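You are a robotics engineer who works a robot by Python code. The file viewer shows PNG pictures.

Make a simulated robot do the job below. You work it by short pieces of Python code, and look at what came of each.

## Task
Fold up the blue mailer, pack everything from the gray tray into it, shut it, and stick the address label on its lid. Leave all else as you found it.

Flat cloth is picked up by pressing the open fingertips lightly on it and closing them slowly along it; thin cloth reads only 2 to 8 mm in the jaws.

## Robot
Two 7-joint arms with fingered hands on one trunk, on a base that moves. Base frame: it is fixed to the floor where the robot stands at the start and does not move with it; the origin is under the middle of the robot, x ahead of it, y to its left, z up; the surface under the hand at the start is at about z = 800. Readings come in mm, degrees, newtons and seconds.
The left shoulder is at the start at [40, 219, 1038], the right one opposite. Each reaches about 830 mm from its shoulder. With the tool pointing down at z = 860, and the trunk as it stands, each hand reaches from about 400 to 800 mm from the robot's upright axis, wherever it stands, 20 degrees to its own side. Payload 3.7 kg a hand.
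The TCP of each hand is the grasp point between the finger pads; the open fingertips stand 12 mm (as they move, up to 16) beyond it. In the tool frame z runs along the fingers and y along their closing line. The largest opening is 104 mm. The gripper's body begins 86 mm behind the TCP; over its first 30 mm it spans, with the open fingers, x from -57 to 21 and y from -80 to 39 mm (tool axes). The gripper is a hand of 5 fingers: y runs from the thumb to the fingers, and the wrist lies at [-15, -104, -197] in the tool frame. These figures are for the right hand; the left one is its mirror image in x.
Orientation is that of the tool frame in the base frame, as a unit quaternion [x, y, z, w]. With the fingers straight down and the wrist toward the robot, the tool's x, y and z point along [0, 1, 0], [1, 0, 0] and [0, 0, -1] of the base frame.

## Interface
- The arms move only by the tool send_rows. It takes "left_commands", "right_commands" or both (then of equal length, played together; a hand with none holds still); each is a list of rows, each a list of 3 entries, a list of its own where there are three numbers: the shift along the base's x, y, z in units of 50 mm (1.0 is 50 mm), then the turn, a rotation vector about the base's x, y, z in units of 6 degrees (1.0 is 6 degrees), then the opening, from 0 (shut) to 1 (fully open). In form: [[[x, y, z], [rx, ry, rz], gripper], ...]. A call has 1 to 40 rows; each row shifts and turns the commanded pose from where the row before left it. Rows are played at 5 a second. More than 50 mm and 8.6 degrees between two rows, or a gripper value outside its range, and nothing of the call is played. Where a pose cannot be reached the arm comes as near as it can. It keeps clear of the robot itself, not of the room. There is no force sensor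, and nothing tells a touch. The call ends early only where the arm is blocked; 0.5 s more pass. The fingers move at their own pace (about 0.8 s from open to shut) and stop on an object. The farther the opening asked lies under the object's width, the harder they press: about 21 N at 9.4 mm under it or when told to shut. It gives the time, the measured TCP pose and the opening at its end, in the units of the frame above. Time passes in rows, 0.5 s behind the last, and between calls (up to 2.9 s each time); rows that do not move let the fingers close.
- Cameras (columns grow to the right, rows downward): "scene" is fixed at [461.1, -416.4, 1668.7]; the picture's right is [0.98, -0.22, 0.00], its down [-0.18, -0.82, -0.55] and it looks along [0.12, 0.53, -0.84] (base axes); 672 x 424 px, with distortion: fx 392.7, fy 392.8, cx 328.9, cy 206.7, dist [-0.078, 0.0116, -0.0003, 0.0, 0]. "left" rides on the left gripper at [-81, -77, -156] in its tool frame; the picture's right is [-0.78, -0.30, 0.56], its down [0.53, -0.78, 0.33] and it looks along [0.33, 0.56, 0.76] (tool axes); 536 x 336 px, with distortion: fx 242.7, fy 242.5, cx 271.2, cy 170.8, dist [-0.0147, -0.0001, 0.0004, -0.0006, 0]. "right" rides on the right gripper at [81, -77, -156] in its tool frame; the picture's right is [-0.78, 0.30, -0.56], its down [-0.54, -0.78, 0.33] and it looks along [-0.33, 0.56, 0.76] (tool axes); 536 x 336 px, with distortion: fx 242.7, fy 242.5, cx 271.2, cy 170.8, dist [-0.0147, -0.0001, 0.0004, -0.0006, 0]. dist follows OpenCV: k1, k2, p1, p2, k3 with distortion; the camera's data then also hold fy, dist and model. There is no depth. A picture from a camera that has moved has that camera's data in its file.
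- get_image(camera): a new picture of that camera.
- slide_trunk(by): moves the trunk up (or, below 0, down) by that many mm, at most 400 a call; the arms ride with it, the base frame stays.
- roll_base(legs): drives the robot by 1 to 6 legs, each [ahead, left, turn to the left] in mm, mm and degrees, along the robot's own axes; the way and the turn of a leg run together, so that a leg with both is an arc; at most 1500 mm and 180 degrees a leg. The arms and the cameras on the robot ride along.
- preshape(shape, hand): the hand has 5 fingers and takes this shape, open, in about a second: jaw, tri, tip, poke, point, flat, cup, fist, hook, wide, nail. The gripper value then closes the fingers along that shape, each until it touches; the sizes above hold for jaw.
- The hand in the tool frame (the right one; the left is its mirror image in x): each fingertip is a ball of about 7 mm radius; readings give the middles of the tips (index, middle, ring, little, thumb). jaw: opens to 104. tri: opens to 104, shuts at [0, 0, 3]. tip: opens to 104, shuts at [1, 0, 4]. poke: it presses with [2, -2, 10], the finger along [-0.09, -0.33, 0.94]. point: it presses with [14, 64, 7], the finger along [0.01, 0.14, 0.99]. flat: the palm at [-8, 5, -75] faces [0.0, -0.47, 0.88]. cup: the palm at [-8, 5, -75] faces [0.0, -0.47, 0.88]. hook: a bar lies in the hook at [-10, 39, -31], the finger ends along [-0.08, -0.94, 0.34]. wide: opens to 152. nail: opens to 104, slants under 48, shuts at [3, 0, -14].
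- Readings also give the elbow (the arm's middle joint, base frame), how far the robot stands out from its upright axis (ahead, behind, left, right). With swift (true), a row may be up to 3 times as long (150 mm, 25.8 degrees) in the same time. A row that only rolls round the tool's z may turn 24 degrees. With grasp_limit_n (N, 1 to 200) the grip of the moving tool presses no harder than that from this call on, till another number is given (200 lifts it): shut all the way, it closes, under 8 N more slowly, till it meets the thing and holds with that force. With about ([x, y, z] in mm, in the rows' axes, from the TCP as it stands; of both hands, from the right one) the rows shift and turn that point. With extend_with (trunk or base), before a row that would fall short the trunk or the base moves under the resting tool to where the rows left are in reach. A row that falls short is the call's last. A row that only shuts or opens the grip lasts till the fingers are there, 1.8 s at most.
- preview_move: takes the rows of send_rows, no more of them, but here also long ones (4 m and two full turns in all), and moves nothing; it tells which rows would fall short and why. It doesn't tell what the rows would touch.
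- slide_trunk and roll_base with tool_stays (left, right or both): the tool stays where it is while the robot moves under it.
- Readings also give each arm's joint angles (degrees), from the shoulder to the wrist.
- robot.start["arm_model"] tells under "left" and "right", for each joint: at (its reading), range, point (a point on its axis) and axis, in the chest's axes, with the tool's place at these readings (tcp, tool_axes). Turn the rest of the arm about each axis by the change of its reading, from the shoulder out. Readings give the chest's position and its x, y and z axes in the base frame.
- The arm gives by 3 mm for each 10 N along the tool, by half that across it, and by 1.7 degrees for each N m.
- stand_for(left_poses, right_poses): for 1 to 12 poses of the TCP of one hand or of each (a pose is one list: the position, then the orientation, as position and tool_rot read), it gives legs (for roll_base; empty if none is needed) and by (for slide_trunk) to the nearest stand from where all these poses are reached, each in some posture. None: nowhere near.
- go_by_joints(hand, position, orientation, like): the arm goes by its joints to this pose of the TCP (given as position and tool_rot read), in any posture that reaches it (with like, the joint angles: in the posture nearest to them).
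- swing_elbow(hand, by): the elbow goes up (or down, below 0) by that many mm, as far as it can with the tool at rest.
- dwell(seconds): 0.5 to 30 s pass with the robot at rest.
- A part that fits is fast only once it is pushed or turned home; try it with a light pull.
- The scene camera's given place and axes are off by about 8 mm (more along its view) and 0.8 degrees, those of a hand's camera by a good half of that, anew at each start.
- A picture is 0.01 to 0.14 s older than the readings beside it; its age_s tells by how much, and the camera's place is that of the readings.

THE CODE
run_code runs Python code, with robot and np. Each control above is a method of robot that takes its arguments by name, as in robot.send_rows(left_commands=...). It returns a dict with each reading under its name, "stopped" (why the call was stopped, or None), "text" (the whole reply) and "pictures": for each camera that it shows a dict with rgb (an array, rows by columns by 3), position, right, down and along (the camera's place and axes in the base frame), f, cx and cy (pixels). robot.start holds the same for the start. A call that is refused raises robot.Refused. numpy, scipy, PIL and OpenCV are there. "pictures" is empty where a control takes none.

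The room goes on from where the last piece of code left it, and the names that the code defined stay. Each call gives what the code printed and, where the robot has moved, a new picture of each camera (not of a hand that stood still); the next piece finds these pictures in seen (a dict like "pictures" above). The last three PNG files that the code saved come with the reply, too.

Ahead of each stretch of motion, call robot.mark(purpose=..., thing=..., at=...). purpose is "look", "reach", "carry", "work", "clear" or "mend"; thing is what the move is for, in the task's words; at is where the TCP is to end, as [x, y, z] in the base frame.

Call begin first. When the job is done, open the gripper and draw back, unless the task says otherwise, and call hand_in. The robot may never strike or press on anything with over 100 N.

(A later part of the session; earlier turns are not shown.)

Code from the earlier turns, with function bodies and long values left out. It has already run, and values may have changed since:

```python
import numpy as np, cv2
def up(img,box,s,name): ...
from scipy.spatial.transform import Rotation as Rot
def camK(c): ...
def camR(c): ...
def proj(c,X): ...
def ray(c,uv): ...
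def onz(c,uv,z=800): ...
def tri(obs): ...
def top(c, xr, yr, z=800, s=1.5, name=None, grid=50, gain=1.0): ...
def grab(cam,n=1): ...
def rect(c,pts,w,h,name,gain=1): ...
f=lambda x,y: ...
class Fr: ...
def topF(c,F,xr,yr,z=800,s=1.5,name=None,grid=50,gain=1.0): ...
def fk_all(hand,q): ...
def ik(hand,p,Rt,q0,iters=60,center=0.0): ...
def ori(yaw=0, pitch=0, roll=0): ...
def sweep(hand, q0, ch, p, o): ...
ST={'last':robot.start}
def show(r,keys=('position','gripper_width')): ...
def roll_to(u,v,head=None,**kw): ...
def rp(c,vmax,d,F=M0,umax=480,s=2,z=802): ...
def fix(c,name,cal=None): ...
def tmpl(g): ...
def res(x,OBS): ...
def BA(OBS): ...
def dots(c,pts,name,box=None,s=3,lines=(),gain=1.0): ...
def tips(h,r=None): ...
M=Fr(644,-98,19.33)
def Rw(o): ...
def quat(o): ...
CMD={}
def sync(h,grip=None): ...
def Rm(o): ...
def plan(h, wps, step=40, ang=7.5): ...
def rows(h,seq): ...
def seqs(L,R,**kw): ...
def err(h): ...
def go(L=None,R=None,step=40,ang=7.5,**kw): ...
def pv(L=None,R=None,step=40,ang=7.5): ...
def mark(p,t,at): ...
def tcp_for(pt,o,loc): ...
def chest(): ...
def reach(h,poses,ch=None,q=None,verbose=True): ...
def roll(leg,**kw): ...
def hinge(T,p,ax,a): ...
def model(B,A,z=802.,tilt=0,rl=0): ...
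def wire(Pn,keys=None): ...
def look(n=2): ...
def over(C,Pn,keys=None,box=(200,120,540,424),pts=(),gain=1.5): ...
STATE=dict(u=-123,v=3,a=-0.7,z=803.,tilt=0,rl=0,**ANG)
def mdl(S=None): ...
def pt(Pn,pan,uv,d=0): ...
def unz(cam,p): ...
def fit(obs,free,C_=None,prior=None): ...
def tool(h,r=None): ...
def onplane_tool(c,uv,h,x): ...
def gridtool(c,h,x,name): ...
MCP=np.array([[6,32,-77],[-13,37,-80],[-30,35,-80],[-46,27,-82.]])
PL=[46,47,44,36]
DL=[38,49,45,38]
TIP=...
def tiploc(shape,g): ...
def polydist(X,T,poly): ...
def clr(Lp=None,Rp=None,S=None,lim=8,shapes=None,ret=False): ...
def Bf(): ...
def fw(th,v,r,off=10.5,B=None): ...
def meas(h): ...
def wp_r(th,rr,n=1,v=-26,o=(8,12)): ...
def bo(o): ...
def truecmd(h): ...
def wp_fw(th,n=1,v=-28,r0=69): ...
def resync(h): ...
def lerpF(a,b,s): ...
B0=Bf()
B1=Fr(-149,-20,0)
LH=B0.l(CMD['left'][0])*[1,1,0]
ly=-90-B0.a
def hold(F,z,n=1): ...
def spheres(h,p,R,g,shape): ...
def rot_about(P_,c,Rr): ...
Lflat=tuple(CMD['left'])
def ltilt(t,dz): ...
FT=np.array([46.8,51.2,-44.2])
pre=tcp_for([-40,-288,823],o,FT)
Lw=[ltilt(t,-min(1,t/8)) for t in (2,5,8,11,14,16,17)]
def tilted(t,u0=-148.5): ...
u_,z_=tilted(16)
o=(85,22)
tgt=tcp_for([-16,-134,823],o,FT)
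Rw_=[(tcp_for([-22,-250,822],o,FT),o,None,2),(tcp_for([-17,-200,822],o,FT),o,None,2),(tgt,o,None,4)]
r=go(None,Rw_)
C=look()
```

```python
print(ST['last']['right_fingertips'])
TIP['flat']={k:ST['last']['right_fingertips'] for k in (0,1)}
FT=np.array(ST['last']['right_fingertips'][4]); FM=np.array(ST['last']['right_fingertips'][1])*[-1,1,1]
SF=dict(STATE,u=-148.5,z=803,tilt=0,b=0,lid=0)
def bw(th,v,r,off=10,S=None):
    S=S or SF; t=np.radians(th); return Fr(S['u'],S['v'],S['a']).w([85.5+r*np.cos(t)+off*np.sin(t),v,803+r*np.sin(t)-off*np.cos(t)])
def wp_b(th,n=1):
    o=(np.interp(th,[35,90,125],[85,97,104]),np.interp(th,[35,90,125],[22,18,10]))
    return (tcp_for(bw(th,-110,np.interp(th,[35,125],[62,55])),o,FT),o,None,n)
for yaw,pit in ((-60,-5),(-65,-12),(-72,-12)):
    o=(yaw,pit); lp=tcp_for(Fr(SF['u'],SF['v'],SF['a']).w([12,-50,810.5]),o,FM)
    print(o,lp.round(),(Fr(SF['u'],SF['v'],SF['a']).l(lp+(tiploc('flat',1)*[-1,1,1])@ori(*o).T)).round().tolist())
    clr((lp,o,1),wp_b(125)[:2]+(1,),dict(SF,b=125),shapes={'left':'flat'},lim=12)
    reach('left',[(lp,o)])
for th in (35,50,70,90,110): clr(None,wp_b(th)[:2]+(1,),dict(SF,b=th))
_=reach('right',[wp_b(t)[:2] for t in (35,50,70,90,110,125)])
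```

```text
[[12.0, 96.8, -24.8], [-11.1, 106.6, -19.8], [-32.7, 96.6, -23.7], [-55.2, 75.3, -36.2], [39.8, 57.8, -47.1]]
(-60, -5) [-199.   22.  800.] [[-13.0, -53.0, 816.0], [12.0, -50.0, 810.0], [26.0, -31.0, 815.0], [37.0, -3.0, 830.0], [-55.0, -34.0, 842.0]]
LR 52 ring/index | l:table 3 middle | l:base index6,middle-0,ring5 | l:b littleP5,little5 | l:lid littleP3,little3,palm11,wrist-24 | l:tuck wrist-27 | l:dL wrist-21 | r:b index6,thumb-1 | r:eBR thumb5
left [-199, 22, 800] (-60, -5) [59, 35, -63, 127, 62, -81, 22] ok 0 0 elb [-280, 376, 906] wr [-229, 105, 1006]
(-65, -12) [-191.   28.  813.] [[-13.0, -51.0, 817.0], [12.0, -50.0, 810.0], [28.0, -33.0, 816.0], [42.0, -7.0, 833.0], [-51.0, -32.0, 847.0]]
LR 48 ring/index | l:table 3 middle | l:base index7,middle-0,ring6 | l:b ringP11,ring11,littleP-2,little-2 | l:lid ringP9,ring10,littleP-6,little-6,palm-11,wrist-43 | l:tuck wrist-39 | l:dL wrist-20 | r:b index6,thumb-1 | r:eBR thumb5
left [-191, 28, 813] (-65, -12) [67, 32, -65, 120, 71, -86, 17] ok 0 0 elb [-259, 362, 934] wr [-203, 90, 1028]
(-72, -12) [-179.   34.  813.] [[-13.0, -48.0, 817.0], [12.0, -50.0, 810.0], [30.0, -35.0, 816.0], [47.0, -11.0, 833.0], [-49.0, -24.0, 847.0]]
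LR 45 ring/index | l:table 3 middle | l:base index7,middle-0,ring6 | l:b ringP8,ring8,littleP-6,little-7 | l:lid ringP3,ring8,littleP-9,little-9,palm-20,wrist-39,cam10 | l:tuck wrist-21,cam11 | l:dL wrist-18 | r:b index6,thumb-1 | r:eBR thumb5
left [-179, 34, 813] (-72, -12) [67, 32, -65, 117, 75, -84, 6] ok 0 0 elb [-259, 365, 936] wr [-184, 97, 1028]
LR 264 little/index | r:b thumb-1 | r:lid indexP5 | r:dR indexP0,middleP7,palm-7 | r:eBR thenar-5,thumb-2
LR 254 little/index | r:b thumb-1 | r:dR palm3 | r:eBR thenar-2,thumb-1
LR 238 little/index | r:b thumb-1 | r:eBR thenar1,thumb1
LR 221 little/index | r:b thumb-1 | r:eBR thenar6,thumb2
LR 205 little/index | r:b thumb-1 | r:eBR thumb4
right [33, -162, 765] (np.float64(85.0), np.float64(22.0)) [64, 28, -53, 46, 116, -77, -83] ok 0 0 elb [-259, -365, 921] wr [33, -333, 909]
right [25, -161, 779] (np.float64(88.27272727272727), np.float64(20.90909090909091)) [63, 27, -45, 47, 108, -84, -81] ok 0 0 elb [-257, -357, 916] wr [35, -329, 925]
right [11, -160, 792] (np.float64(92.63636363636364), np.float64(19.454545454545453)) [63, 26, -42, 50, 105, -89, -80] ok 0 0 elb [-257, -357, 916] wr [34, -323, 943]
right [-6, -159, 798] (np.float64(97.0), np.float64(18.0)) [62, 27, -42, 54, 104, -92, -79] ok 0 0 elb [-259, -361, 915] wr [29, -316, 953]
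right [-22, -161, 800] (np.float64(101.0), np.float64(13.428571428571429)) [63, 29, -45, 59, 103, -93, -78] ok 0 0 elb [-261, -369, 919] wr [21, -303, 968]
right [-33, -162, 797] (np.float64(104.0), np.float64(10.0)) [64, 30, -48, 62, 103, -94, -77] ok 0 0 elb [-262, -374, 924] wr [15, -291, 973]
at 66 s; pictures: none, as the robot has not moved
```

```python
for yaw,pit,vv in ((-60,8,-50),(-70,8,-50),(-80,10,-50),(-80,15,-40),(-70,15,-40),(-88,15,-30)):
    o=(yaw,pit); lp=tcp_for(Fr(SF['u'],SF['v'],SF['a']).w([10,vv,810.5]),o,FM)
    print(o,lp.round(),(Fr(SF['u'],SF['v'],SF['a']).l(lp+(tiploc('flat',1)*[-1,1,1])@ori(*o).T)).round().tolist())
    clr((lp-[0,0,6],o,1),wp_b(125)[:2]+(1,),dict(SF,b=125),shapes={'left':'flat'},lim=12)
    reach('left',[(lp,o)])
```

```text
(-60, 8) [-198.   18.  776.] [[-15.0, -52.0, 814.0], [10.0, -50.0, 810.0], [24.0, -31.0, 813.0], [33.0, 0.0, 822.0], [-60.0, -28.0, 831.0]]
LR 57 ring/index | l:table -3 middle | l:base index-2,middle-6,ring-4,little6 | l:f thenar6,thumb8 | r:b index6,thumb-1 | r:eBR thumb5
left [-198, 18, 776] (-60, 8) [44, 40, -57, 131, 51, -67, 16] ok 0 0 elb [-335, 404, 863] wr [-251, 139, 957]
(-70, 8) [-183.   27.  776.] [[-15.0, -47.0, 814.0], [10.0, -50.0, 810.0], [27.0, -33.0, 813.0], [41.0, -4.0, 822.0], [-55.0, -17.0, 831.0]]
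LR 53 ring/index | l:table -3 middle | l:base index-2,middle-6,ring-4,little6 | l:b littleP10,little10 | l:lid littleP11,little11,wrist8 | l:dL wrist-11 | r:b index6,thumb-1 | r:eBR thumb5
left [-183, 27, 776] (-70, 8) [47, 42, -56, 124, 66, -63, -1] ok 0 0 elb [-331, 412, 877] wr [-213, 155, 957]
(-80, 10) [-166.   32.  772.] [[-14.0, -43.0, 814.0], [10.0, -50.0, 810.0], [30.0, -36.0, 813.0], [49.0, -10.0, 821.0], [-48.0, -5.0, 829.0]]
LR 50 ring/index | l:table -3 middle | l:base index-3,middle-6,ring-4,little5,thumb12 | l:b littleP2,little2,palm7 | l:lid littleP8,little11,palm4,wrist-6 | l:dL palm4,wrist-38 | r:b index6,thumb-1 | r:eBR thumb5
left [-166, 32, 772] (-80, 10) [48, 42, -55, 116, 79, -61, -21] ok 0 0 elb [-328, 411, 879] wr [-175, 170, 949]
(-80, 15) [-165.   39.  764.] [[-14.0, -33.0, 813.0], [10.0, -40.0, 810.0], [30.0, -26.0, 812.0], [49.0, 1.0, 818.0], [-48.0, 6.0, 824.0]]
LR 55 ring/index | l:table -3 middle | l:base index-4,middle-6,ring-5,little2,thenar7,thumb7 | l:f cam9 | l:b littleP5,little5 | l:dL wrist-19 | l:eFL cam-1 | r:b index6,thumb-1 | r:eBR thumb5
left [-165, 39, 764] (-80, 15) [43, 45, -53, 116, 83, -55, -28] ok 0 0 elb [-348, 422, 871] wr [-177, 191, 927]
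(-70, 15) [-181.   32.  764.] [[-15.0, -37.0, 813.0], [10.0, -40.0, 810.0], [27.0, -23.0, 812.0], [41.0, 7.0, 818.0], [-55.0, -5.0, 824.0]]
LR 59 ring/index | l:table -3 middle | l:base index-4,middle-6,ring-5,little2,thenar7,thumb7 | l:f cam5 | l:dL wrist10 | l:eFL cam6 | r:b index6,thumb-1 | r:eBR thumb5
left [-181, 32, 764] (-70, 15) [39, 46, -53, 124, 67, -52, -8] ok 0 0 elb [-362, 429, 866] wr [-219, 180, 927]
(-88, 15) [-152.   52.  764.] [[-13.0, -19.0, 813.0], [10.0, -30.0, 810.0], [32.0, -19.0, 812.0], [54.0, 5.0, 818.0], [-41.0, 24.0, 824.0]]
LR 58 ring/index | l:table -3 middle | l:base index-4,middle-6,ring-5,little2,thenar7,thumb7 | l:b littleP-1,little-1,palm-5,wrist10 | l:lid palm-4,wrist9 | l:dL palm-6,wrist-25 | l:eBL palm-4,wrist-4 | r:b index6,thumb-1 | r:eBR thumb5
left [-152, 52, 764] (-88, 15) [45, 43, -52, 108, 94, -61, -42] ok 0 0 elb [-338, 416, 874] wr [-143, 204, 927]
at 66 s; pictures: none, as the robot has not moved
```

```python
o=(-65,8); lp=tcp_for(Fr(SF['u'],SF['v'],SF['a']).w([10,-50,810.5]),o,FM)
mark('reach','base of the blue mailer, to hold it',lp)
r=go([ltilt(11,0),ltilt(5,1),(Lflat[0]+[8,-5,25],(-95,0),None,1),((-190,70,865),(-70,4),None,4)],None)
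r=robot.preshape(shape='flat',hand='left');show(r);print(r['left_fingertips'])
C=look();u_,z_=tilted(9);STATE.update(u=u_,z=z_,tilt=9,b=4,lid=-2);over(C,mdl())
```

```text
t 68.3 stopped None base [118.8, -289.9, 19.2] chest [120.7, -289.5, 1036.9]
  left M [-189.7   67.9  865.7] w 151.9 wide q [61, 48, -52, 129, 81, -73, 4]
  right M [  29.9 -166.8  763.6] w 95.8 flat q [69, 33, -71, 49, 131, -71, -86]
  err left [ 0.3 -2.1  0.7] [-0.3 -0.1  0.6] tips [[-166.9, -11.0, 887.1], [-151.2, -5.2, 884.5], [-219.9, 147.4, 875.3]]
t 69.3 stopped None base [118.8, -289.9, 19.2] chest [120.7, -289.6, 1036.9]
  left M [-189.7   68.2  865.5] w 96.1 flat q [61, 48, -52, 129, 81, -73, 4]
  right M [  29.8 -167.   763.5] w 95.8 flat q [69, 33, -71, 49, 131, -71, -86]
[[-11.4, 95.0, -22.8], [10.4, 107.2, -18.6], [32.4, 94.5, -21.4], [54.5, 76.1, -35.7], [-52.0, 49.7, -46.4]]
at 69 s; pictures: scene, left, a.png, b.png, c.png
```

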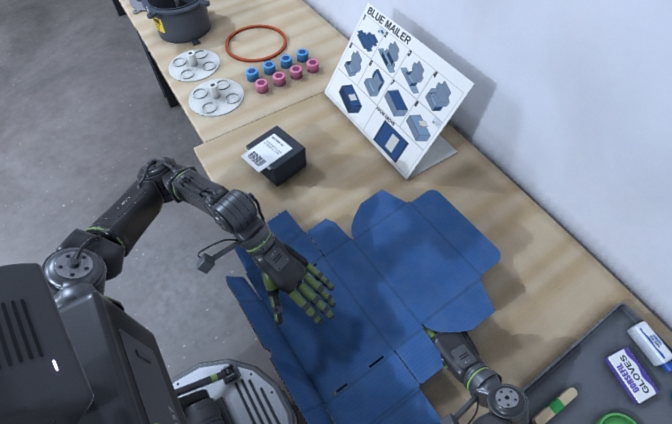

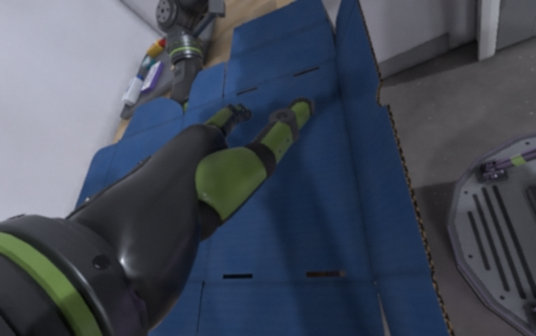

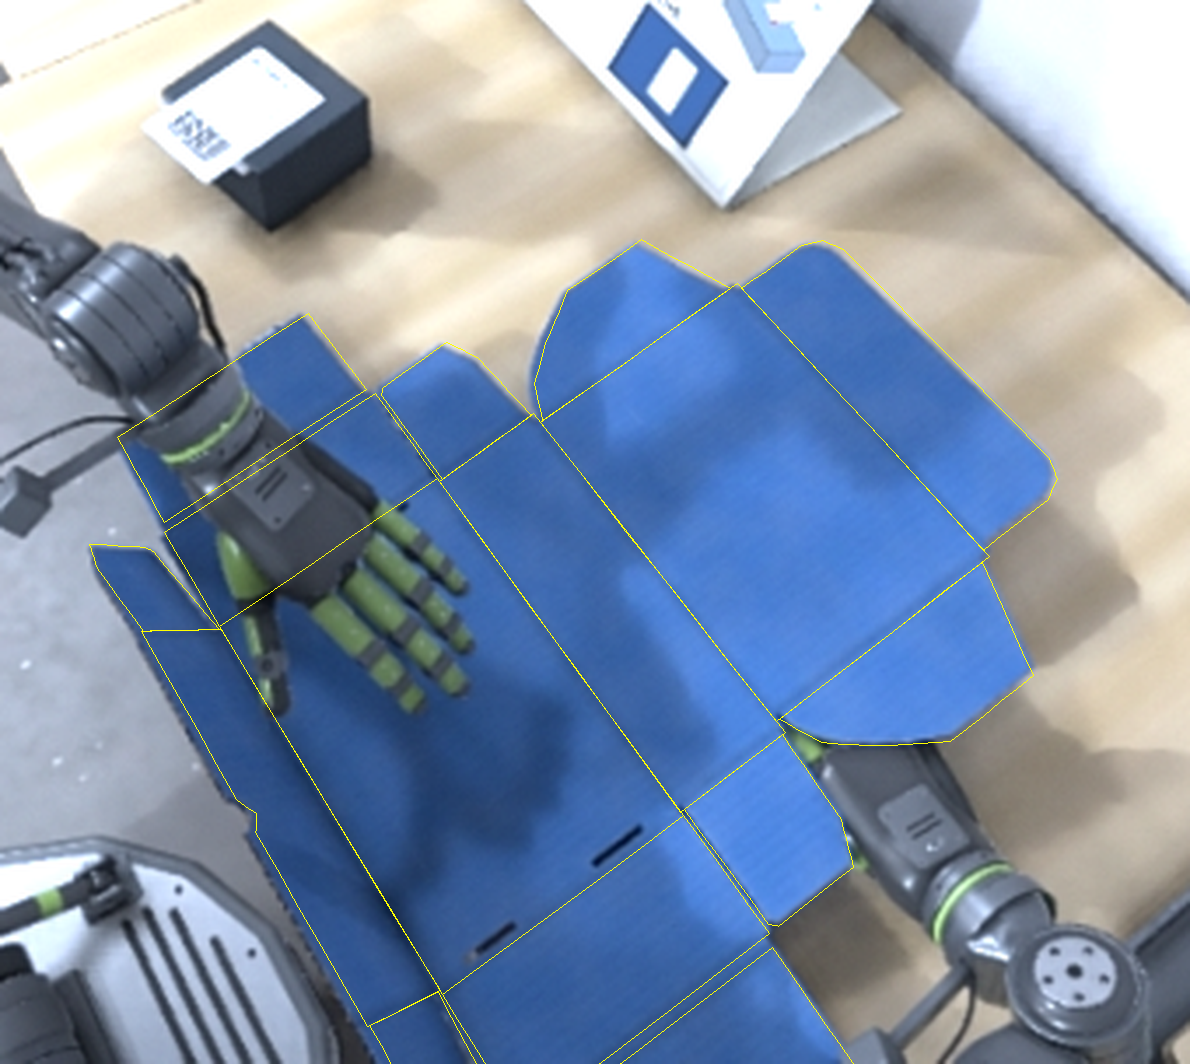

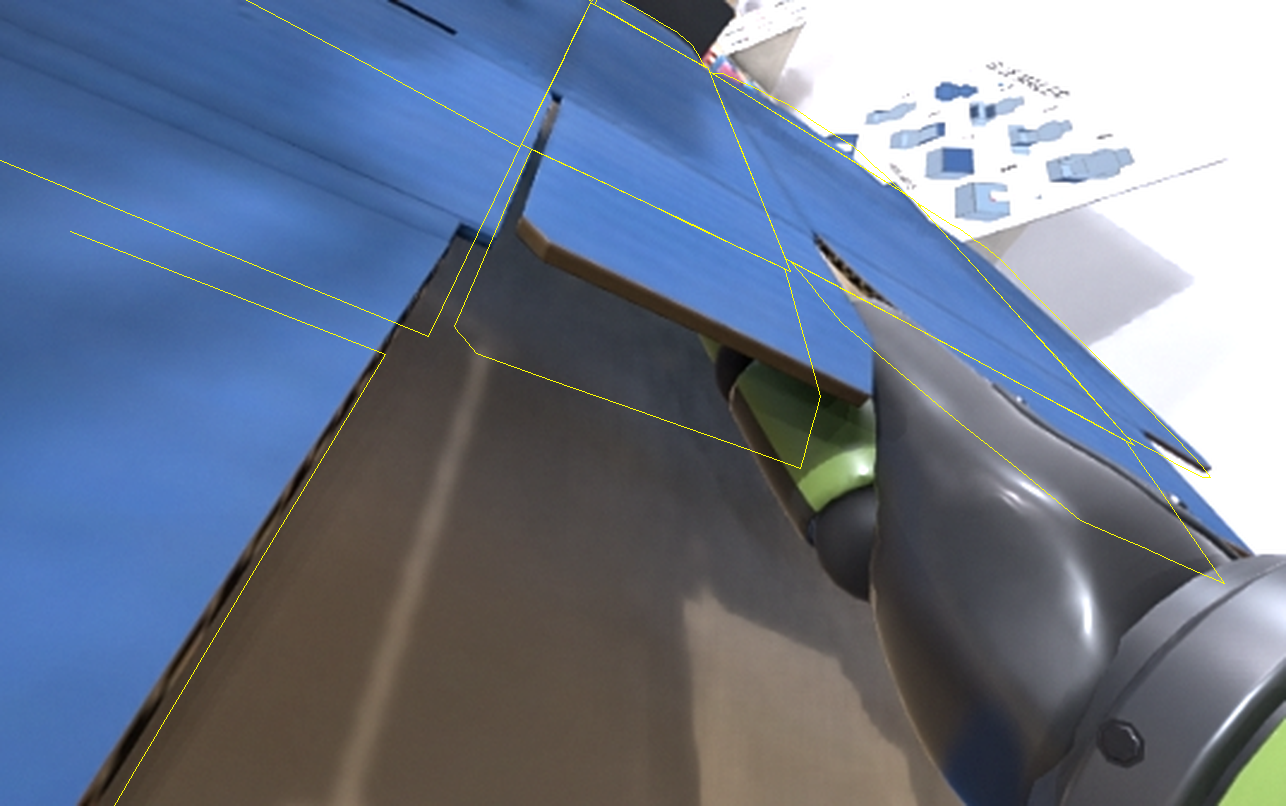

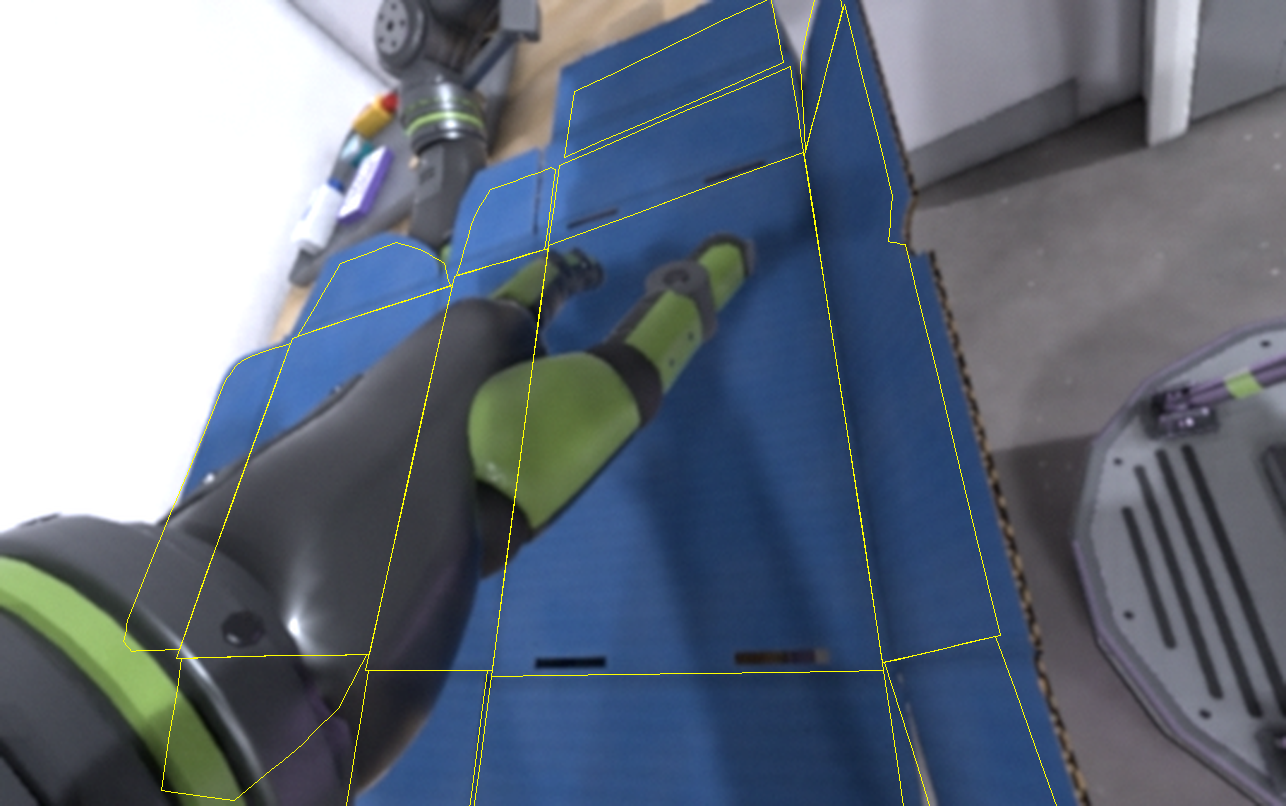

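```python
r=go([(lp+[0,3,30],o,None,3),(lp+[0,0,8],None,None,2),(lp+[0,0,-13],None,None,4)],None)
print(r['left_fingertips'],err('right'),r['right_fingertips'])
C=look();STATE.update(SF);STATE.update(b=26,lid=2);over(C,mdl())
```

```text
t 71.6 stopped None base [118.8, -289.9, 19.2] chest [120.6, -289.4, 1037.0]
  left M [-190.3   20.9  770.6] w 96.1 flat q [45, 44, -60, 129, 56, -58, 9]
  right M [  28.3 -168.7  761.3] w 95.8 flat q [69, 33, -71, 48, 132, -71, -86]
  err left [ 0.4 -1.9  7.5] [-2.4 -1.9  0.1] tips [[-163.1, -66.3, 813.6], [-137.1, -66.9, 816.9], [-207.7, -38.1, 826.5]]
[[-11.8, 97.0, -25.2], [11.5, 109.0, -25.9], [32.7, 101.0, -27.8], [55.0, 76.5, -35.9], [-40.1, 55.9, -46.6]] (array([ 0.3,  0.2, -1.5]), array([-0. ,  0.1, -0.3])) [[12.1, 95.7, -23.1], [-11.1, 106.6, -19.8], [-32.7, 96.6, -23.7], [-55.2, 75.3, -36.2], [40.8, 57.0, -47.1]]
at 72 s; pictures: scene, left, a.png, b.png, c.png
```

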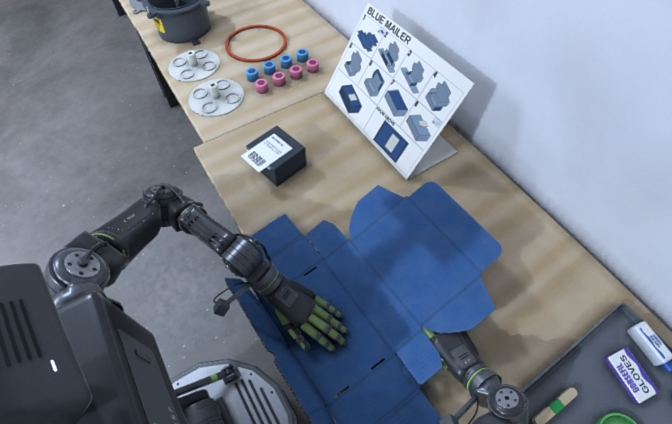

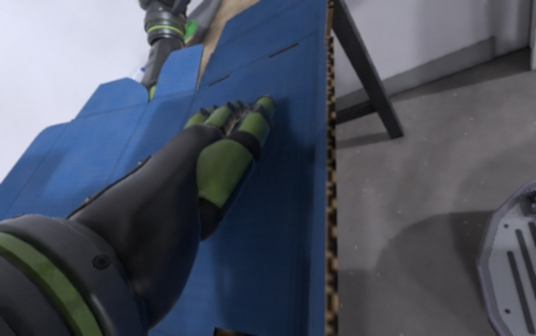

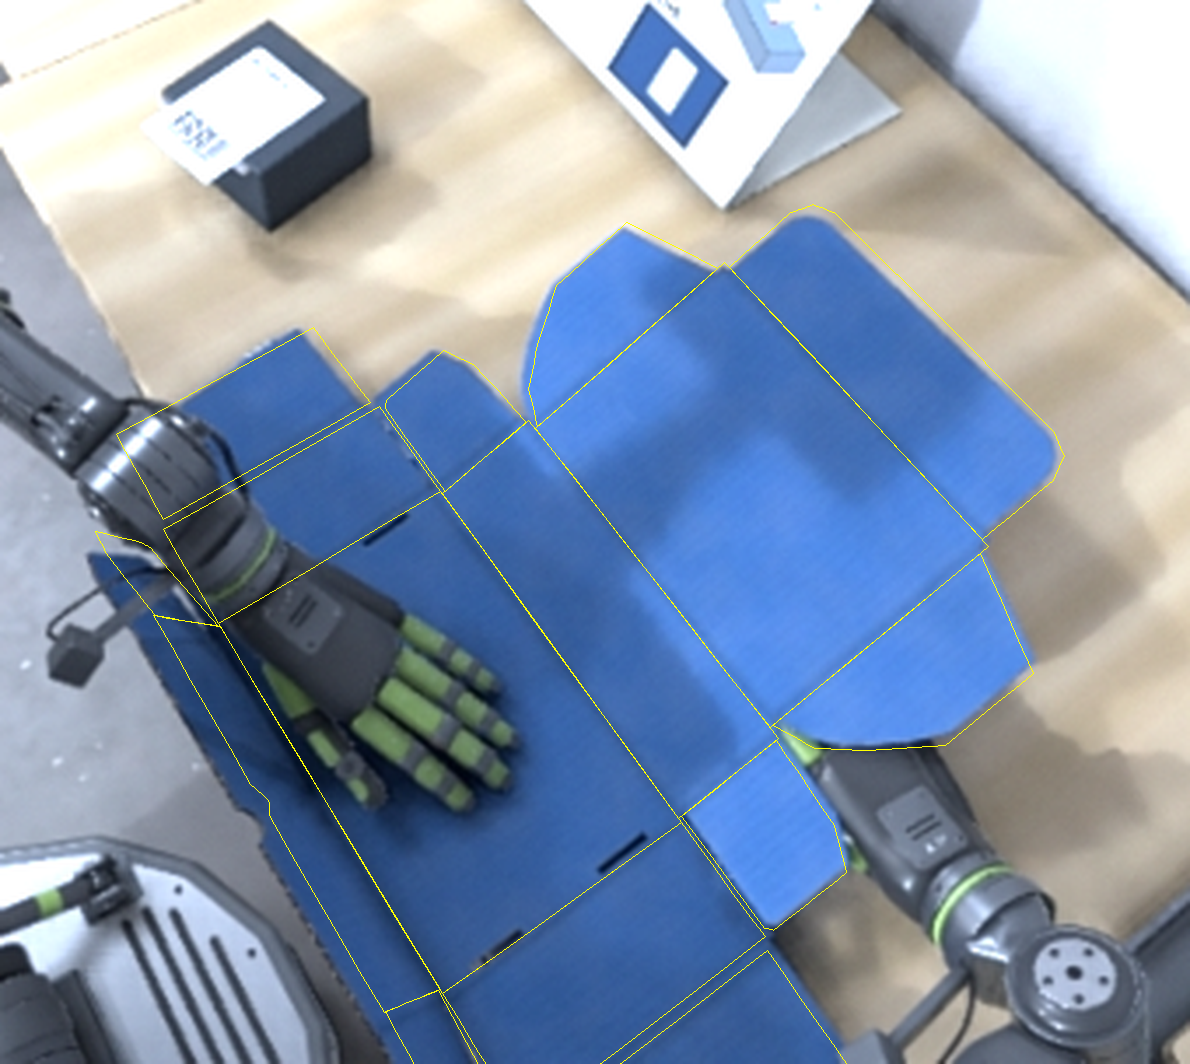

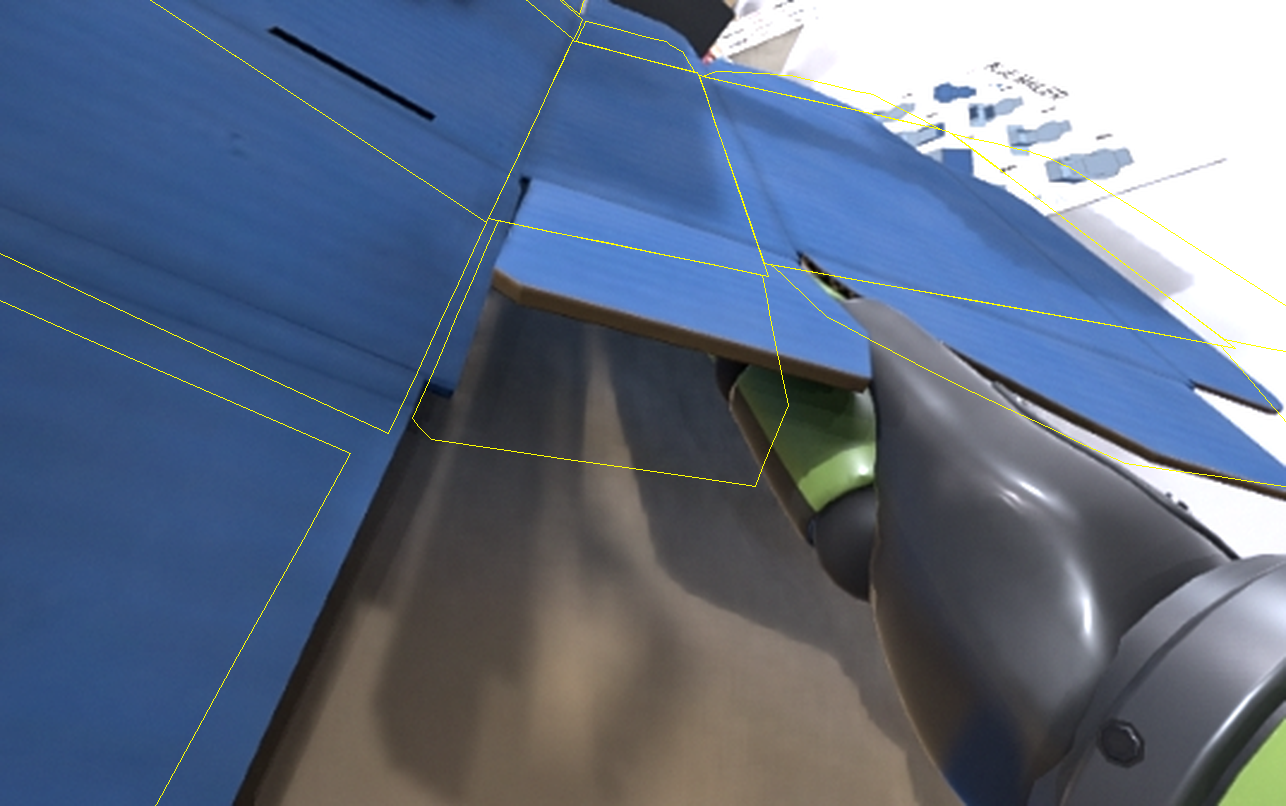

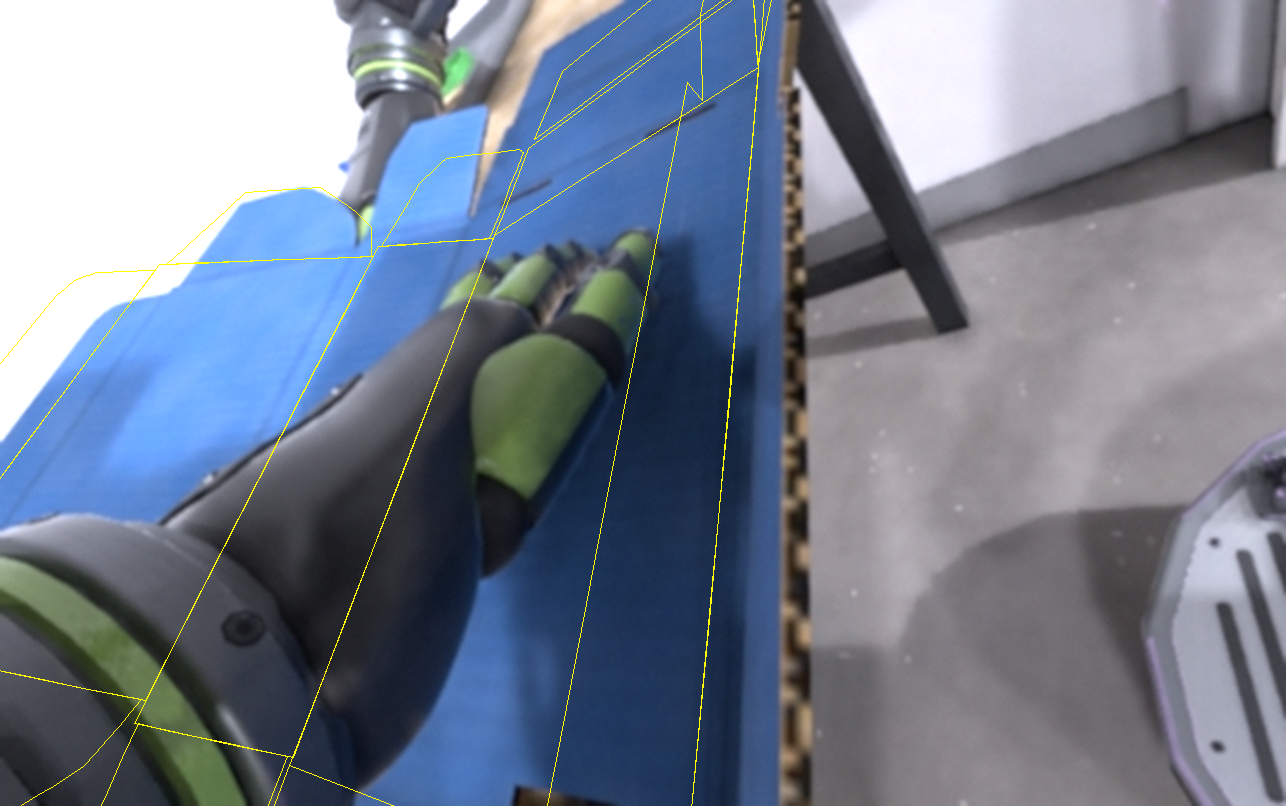

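```python
STATE.update(tilt=5,z=807,b=15,eBR=15)
fit([('scene','dL',(300,189.6),(625,228)),('scene','dR',(300,-189.6),(1036,668)),('scene','eBR',(146,-210),(849,869)),('scene','eBL',(146,210),(436,349)),('scene','iL',(80,292.7),(299,329)),('scene','base',(45.3,-125.6),(622,854)),('scene','base',(45.3,125.6),(386,530)),('scene','base',(-45.3,-125.6),(498,950)),('scene','eFL',(-146,210),(88,555)),
('right','base',(62.5,-125.6),(433,118)),('right','base',(28,-125.6),(271,30)),('right','eBR',(88,-129),(527,180)),('right','eBR',(92,-210),(520,286)),('right','sR',(85.5,-210),(452,385)),('right','lid',(165,-122),(803,257)),
('left','base',(45.3,-125.6),(531,191)),('left','base',(-45.3,-125.6),(680,120)),('left','eBR',(88,-206),(487,107)),('left','eBR',(146,-210),(412,123))],['u','v','a','z','tilt','rl','b','lid','eBR','dR'])
over(C,mdl()); clr(meas('left'),meas('right'))
```

```text
{'u': -150.5, 'v': -21.1, 'a': 3.0, 'z': 807.5, 'tilt': 7.2, 'rl': -0.4, 'b': 12.5, 'lid': -0.6, 'eBR': 12.5, 'dR': -9.4} res [0.6 1.3 2.8 0.6 0.8 1.9 1.3 1.7 1.3 0.9 0.3 2.  0.2 1.7 1.3 3.4 1.8 1.1
 1.7]
LR 126 ring/thumb | l:table 3 middle | l:base index-0,middle-6,ring-6,little1 | r:b indexP0,index2,thumb-1 | r:lid indexP-2,index0,middleP-4,middle-4,ringP1,ring2 | r:dR indexP-6,index5,middleP-9,middle5,ringP-7,ring3,littleP-3,little3,palm-12 | r:eBR indexP1,thenar6,thumb-1,palm-3
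at 72 s; pictures: a.png, b.png, c.png
```

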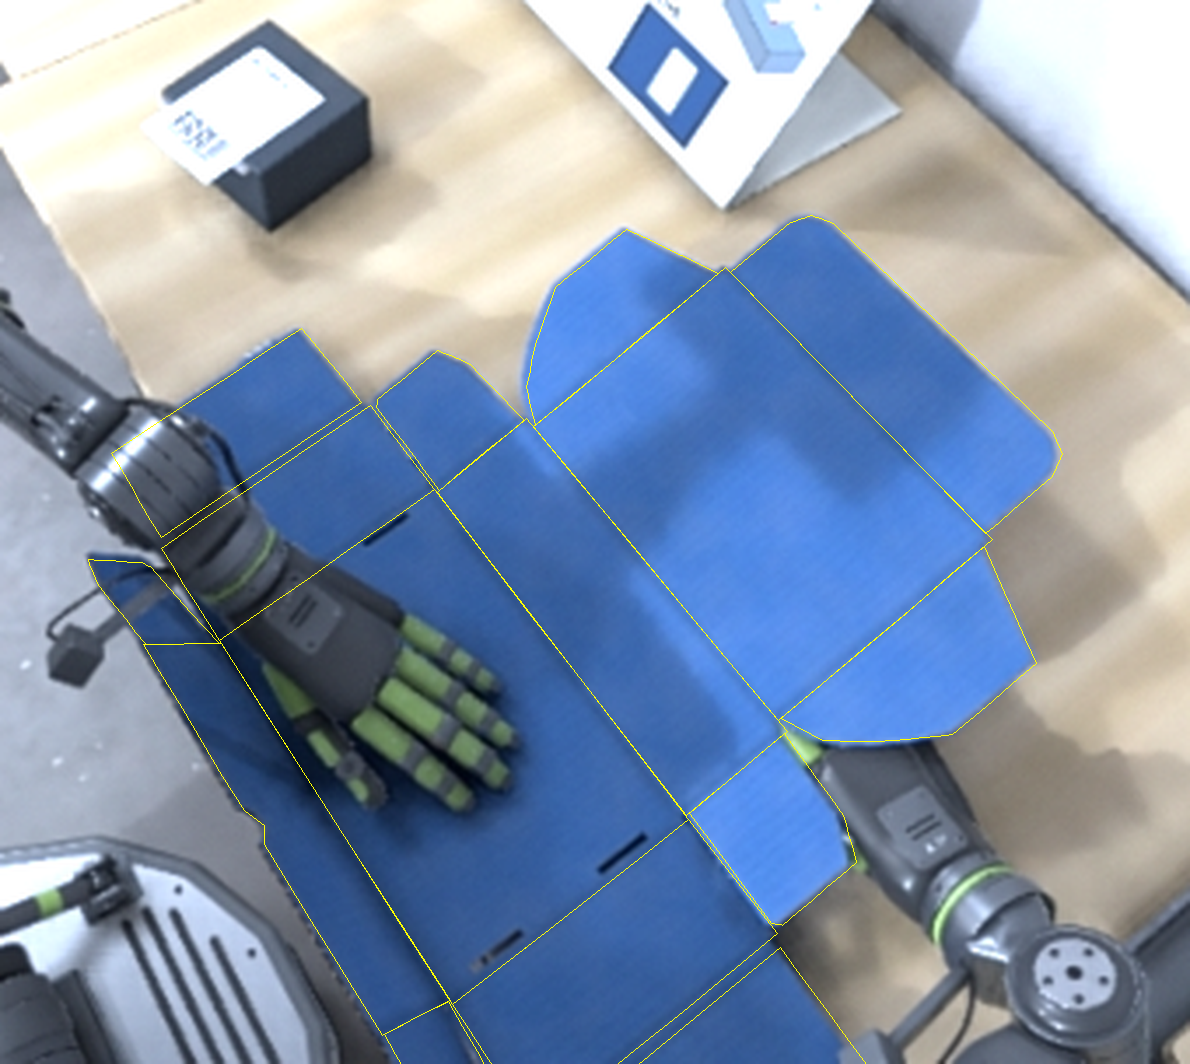

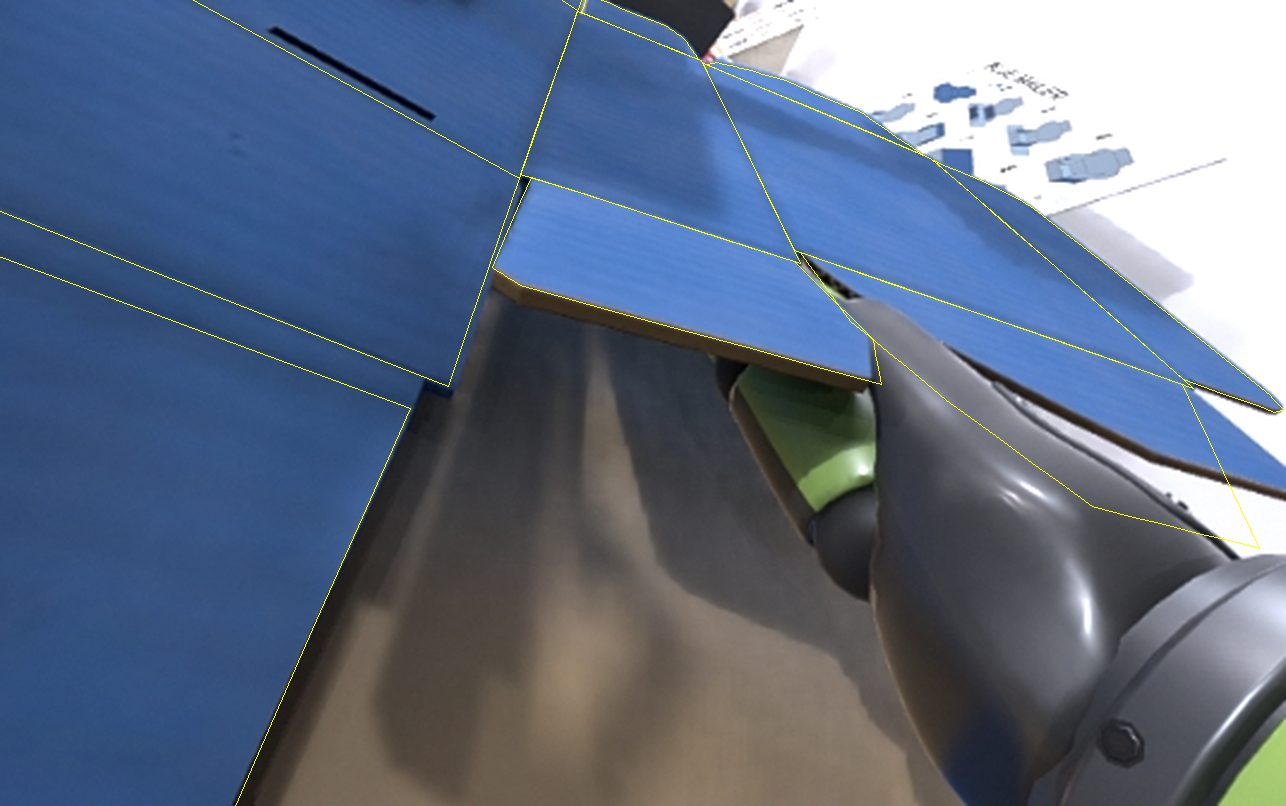

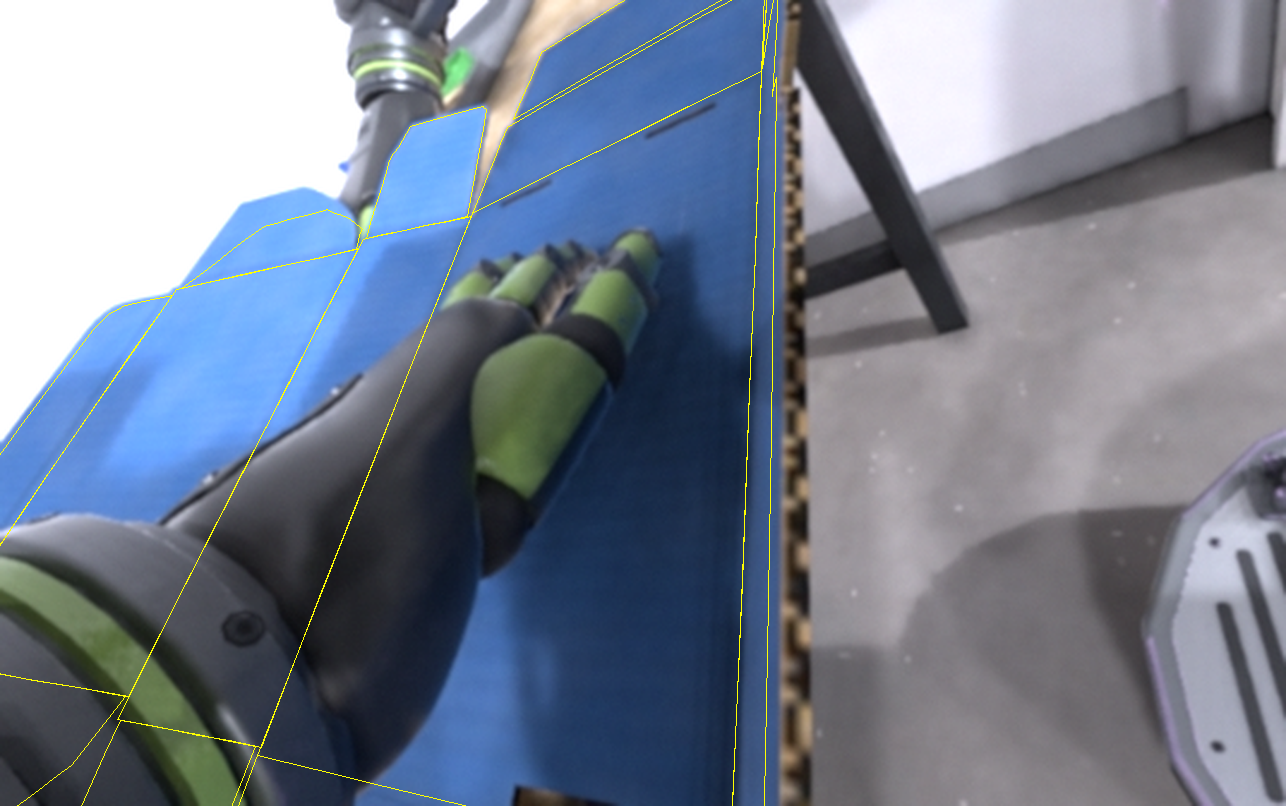

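```python
pL,RL,_=CMD['left'];pR=CMD['right'][0]
c=M.l(tips('left'))[1]
ax=RL@np.array([0,0.8,0.6]);ax[2]=0;ax/=np.linalg.norm(ax)
Rr=Rot.from_rotvec(np.radians(-5)*ax).as_matrix()
p2,R2,_=rot_about((pL,RL,1),c,Rr)
print('tip dz',((R2-RL)@(tiploc('flat',1)*[-1,1,1]).T).T[:,2]+(p2-pL)[2])
Lw=[(pL+[12,0,0],None,None,2),(p2+[30,0,-5],R2,None,4)]
Rw_=[(pR+[12,0,0],None,None,2),(pR+[28,0,0],None,None,4)]
pv(Lw,Rw_)
```

```text
tip dz [ 2.03502138  0.03537503 -1.85658931 -3.85341649  4.39457286]
6 every row is in reach
left fingertips at the last pose, as now bent (base frame): [[540.0, -205.0, 799.0], [565.0, -197.0, 799.0], [575.0, -176.0, 798.0], [572.0, -142.0, 801.0], [491.0, -192.0, 817.0]]
right fingertips at the last pose, as now bent (base frame): [[722.0, -164.0, 820.0], [741.0, -147.0, 821.0], [765.0, -152.0, 822.0], [792.0, -170.0, 825.0], [704.0, -214.0, 828.0]]
at 72 s; pictures: scene
```

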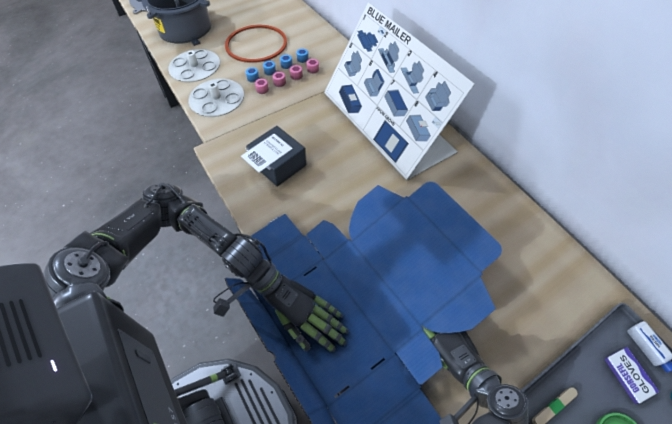

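```python
mark('mend','blue mailer blank, base flat on the table',Lw[-1][0])
r=go(Lw,Rw_)
print(r['left_fingertips'],r['right_fingertips'])
C=look();STATE.update(u=-120,tilt=2,z=805,b=20,dR=5);over(C,mdl())
```

```text
t 73.3 stopped None base [118.8, -289.9, 19.2] chest [120.9, -289.7, 1037.0]
  left M [-165.6   16.9  769.7] w 0.1 flat q [47, 42, -58, 121, 66, -56, 2]
  right M [  56.  -167.   761.1] w 0.2 flat q [72, 25, -70, 31, 131, -77, -92]
  err left [-0.7 -3.9 10.5] [-3.1 -2.4 -0.3] tips [[-136.2, -66.4, 811.1], [-111.6, -69.4, 811.9], [-179.6, -39.1, 829.5]]
  err right [ 0.   1.8 -1.7] [-0.5 -0.3 -0.4] tips [[51.5, -87.3, 812.7], [75.3, -76.6, 818.8], [17.6, -128.1, 823.7]]
[[-10.6, 94.5, -21.8], [10.4, 107.6, -21.5], [32.2, 98.0, -24.6], [55.0, 76.5, -35.9], [-40.1, 55.9, -46.6]] [[11.6, 92.4, -19.0], [-11.1, 106.6, -19.8], [-32.7, 96.6, -23.7], [-55.2, 75.3, -36.2], [41.5, 55.8, -45.5]]
at 73 s; pictures: scene, right, left, a.png, b.png, c.png
```

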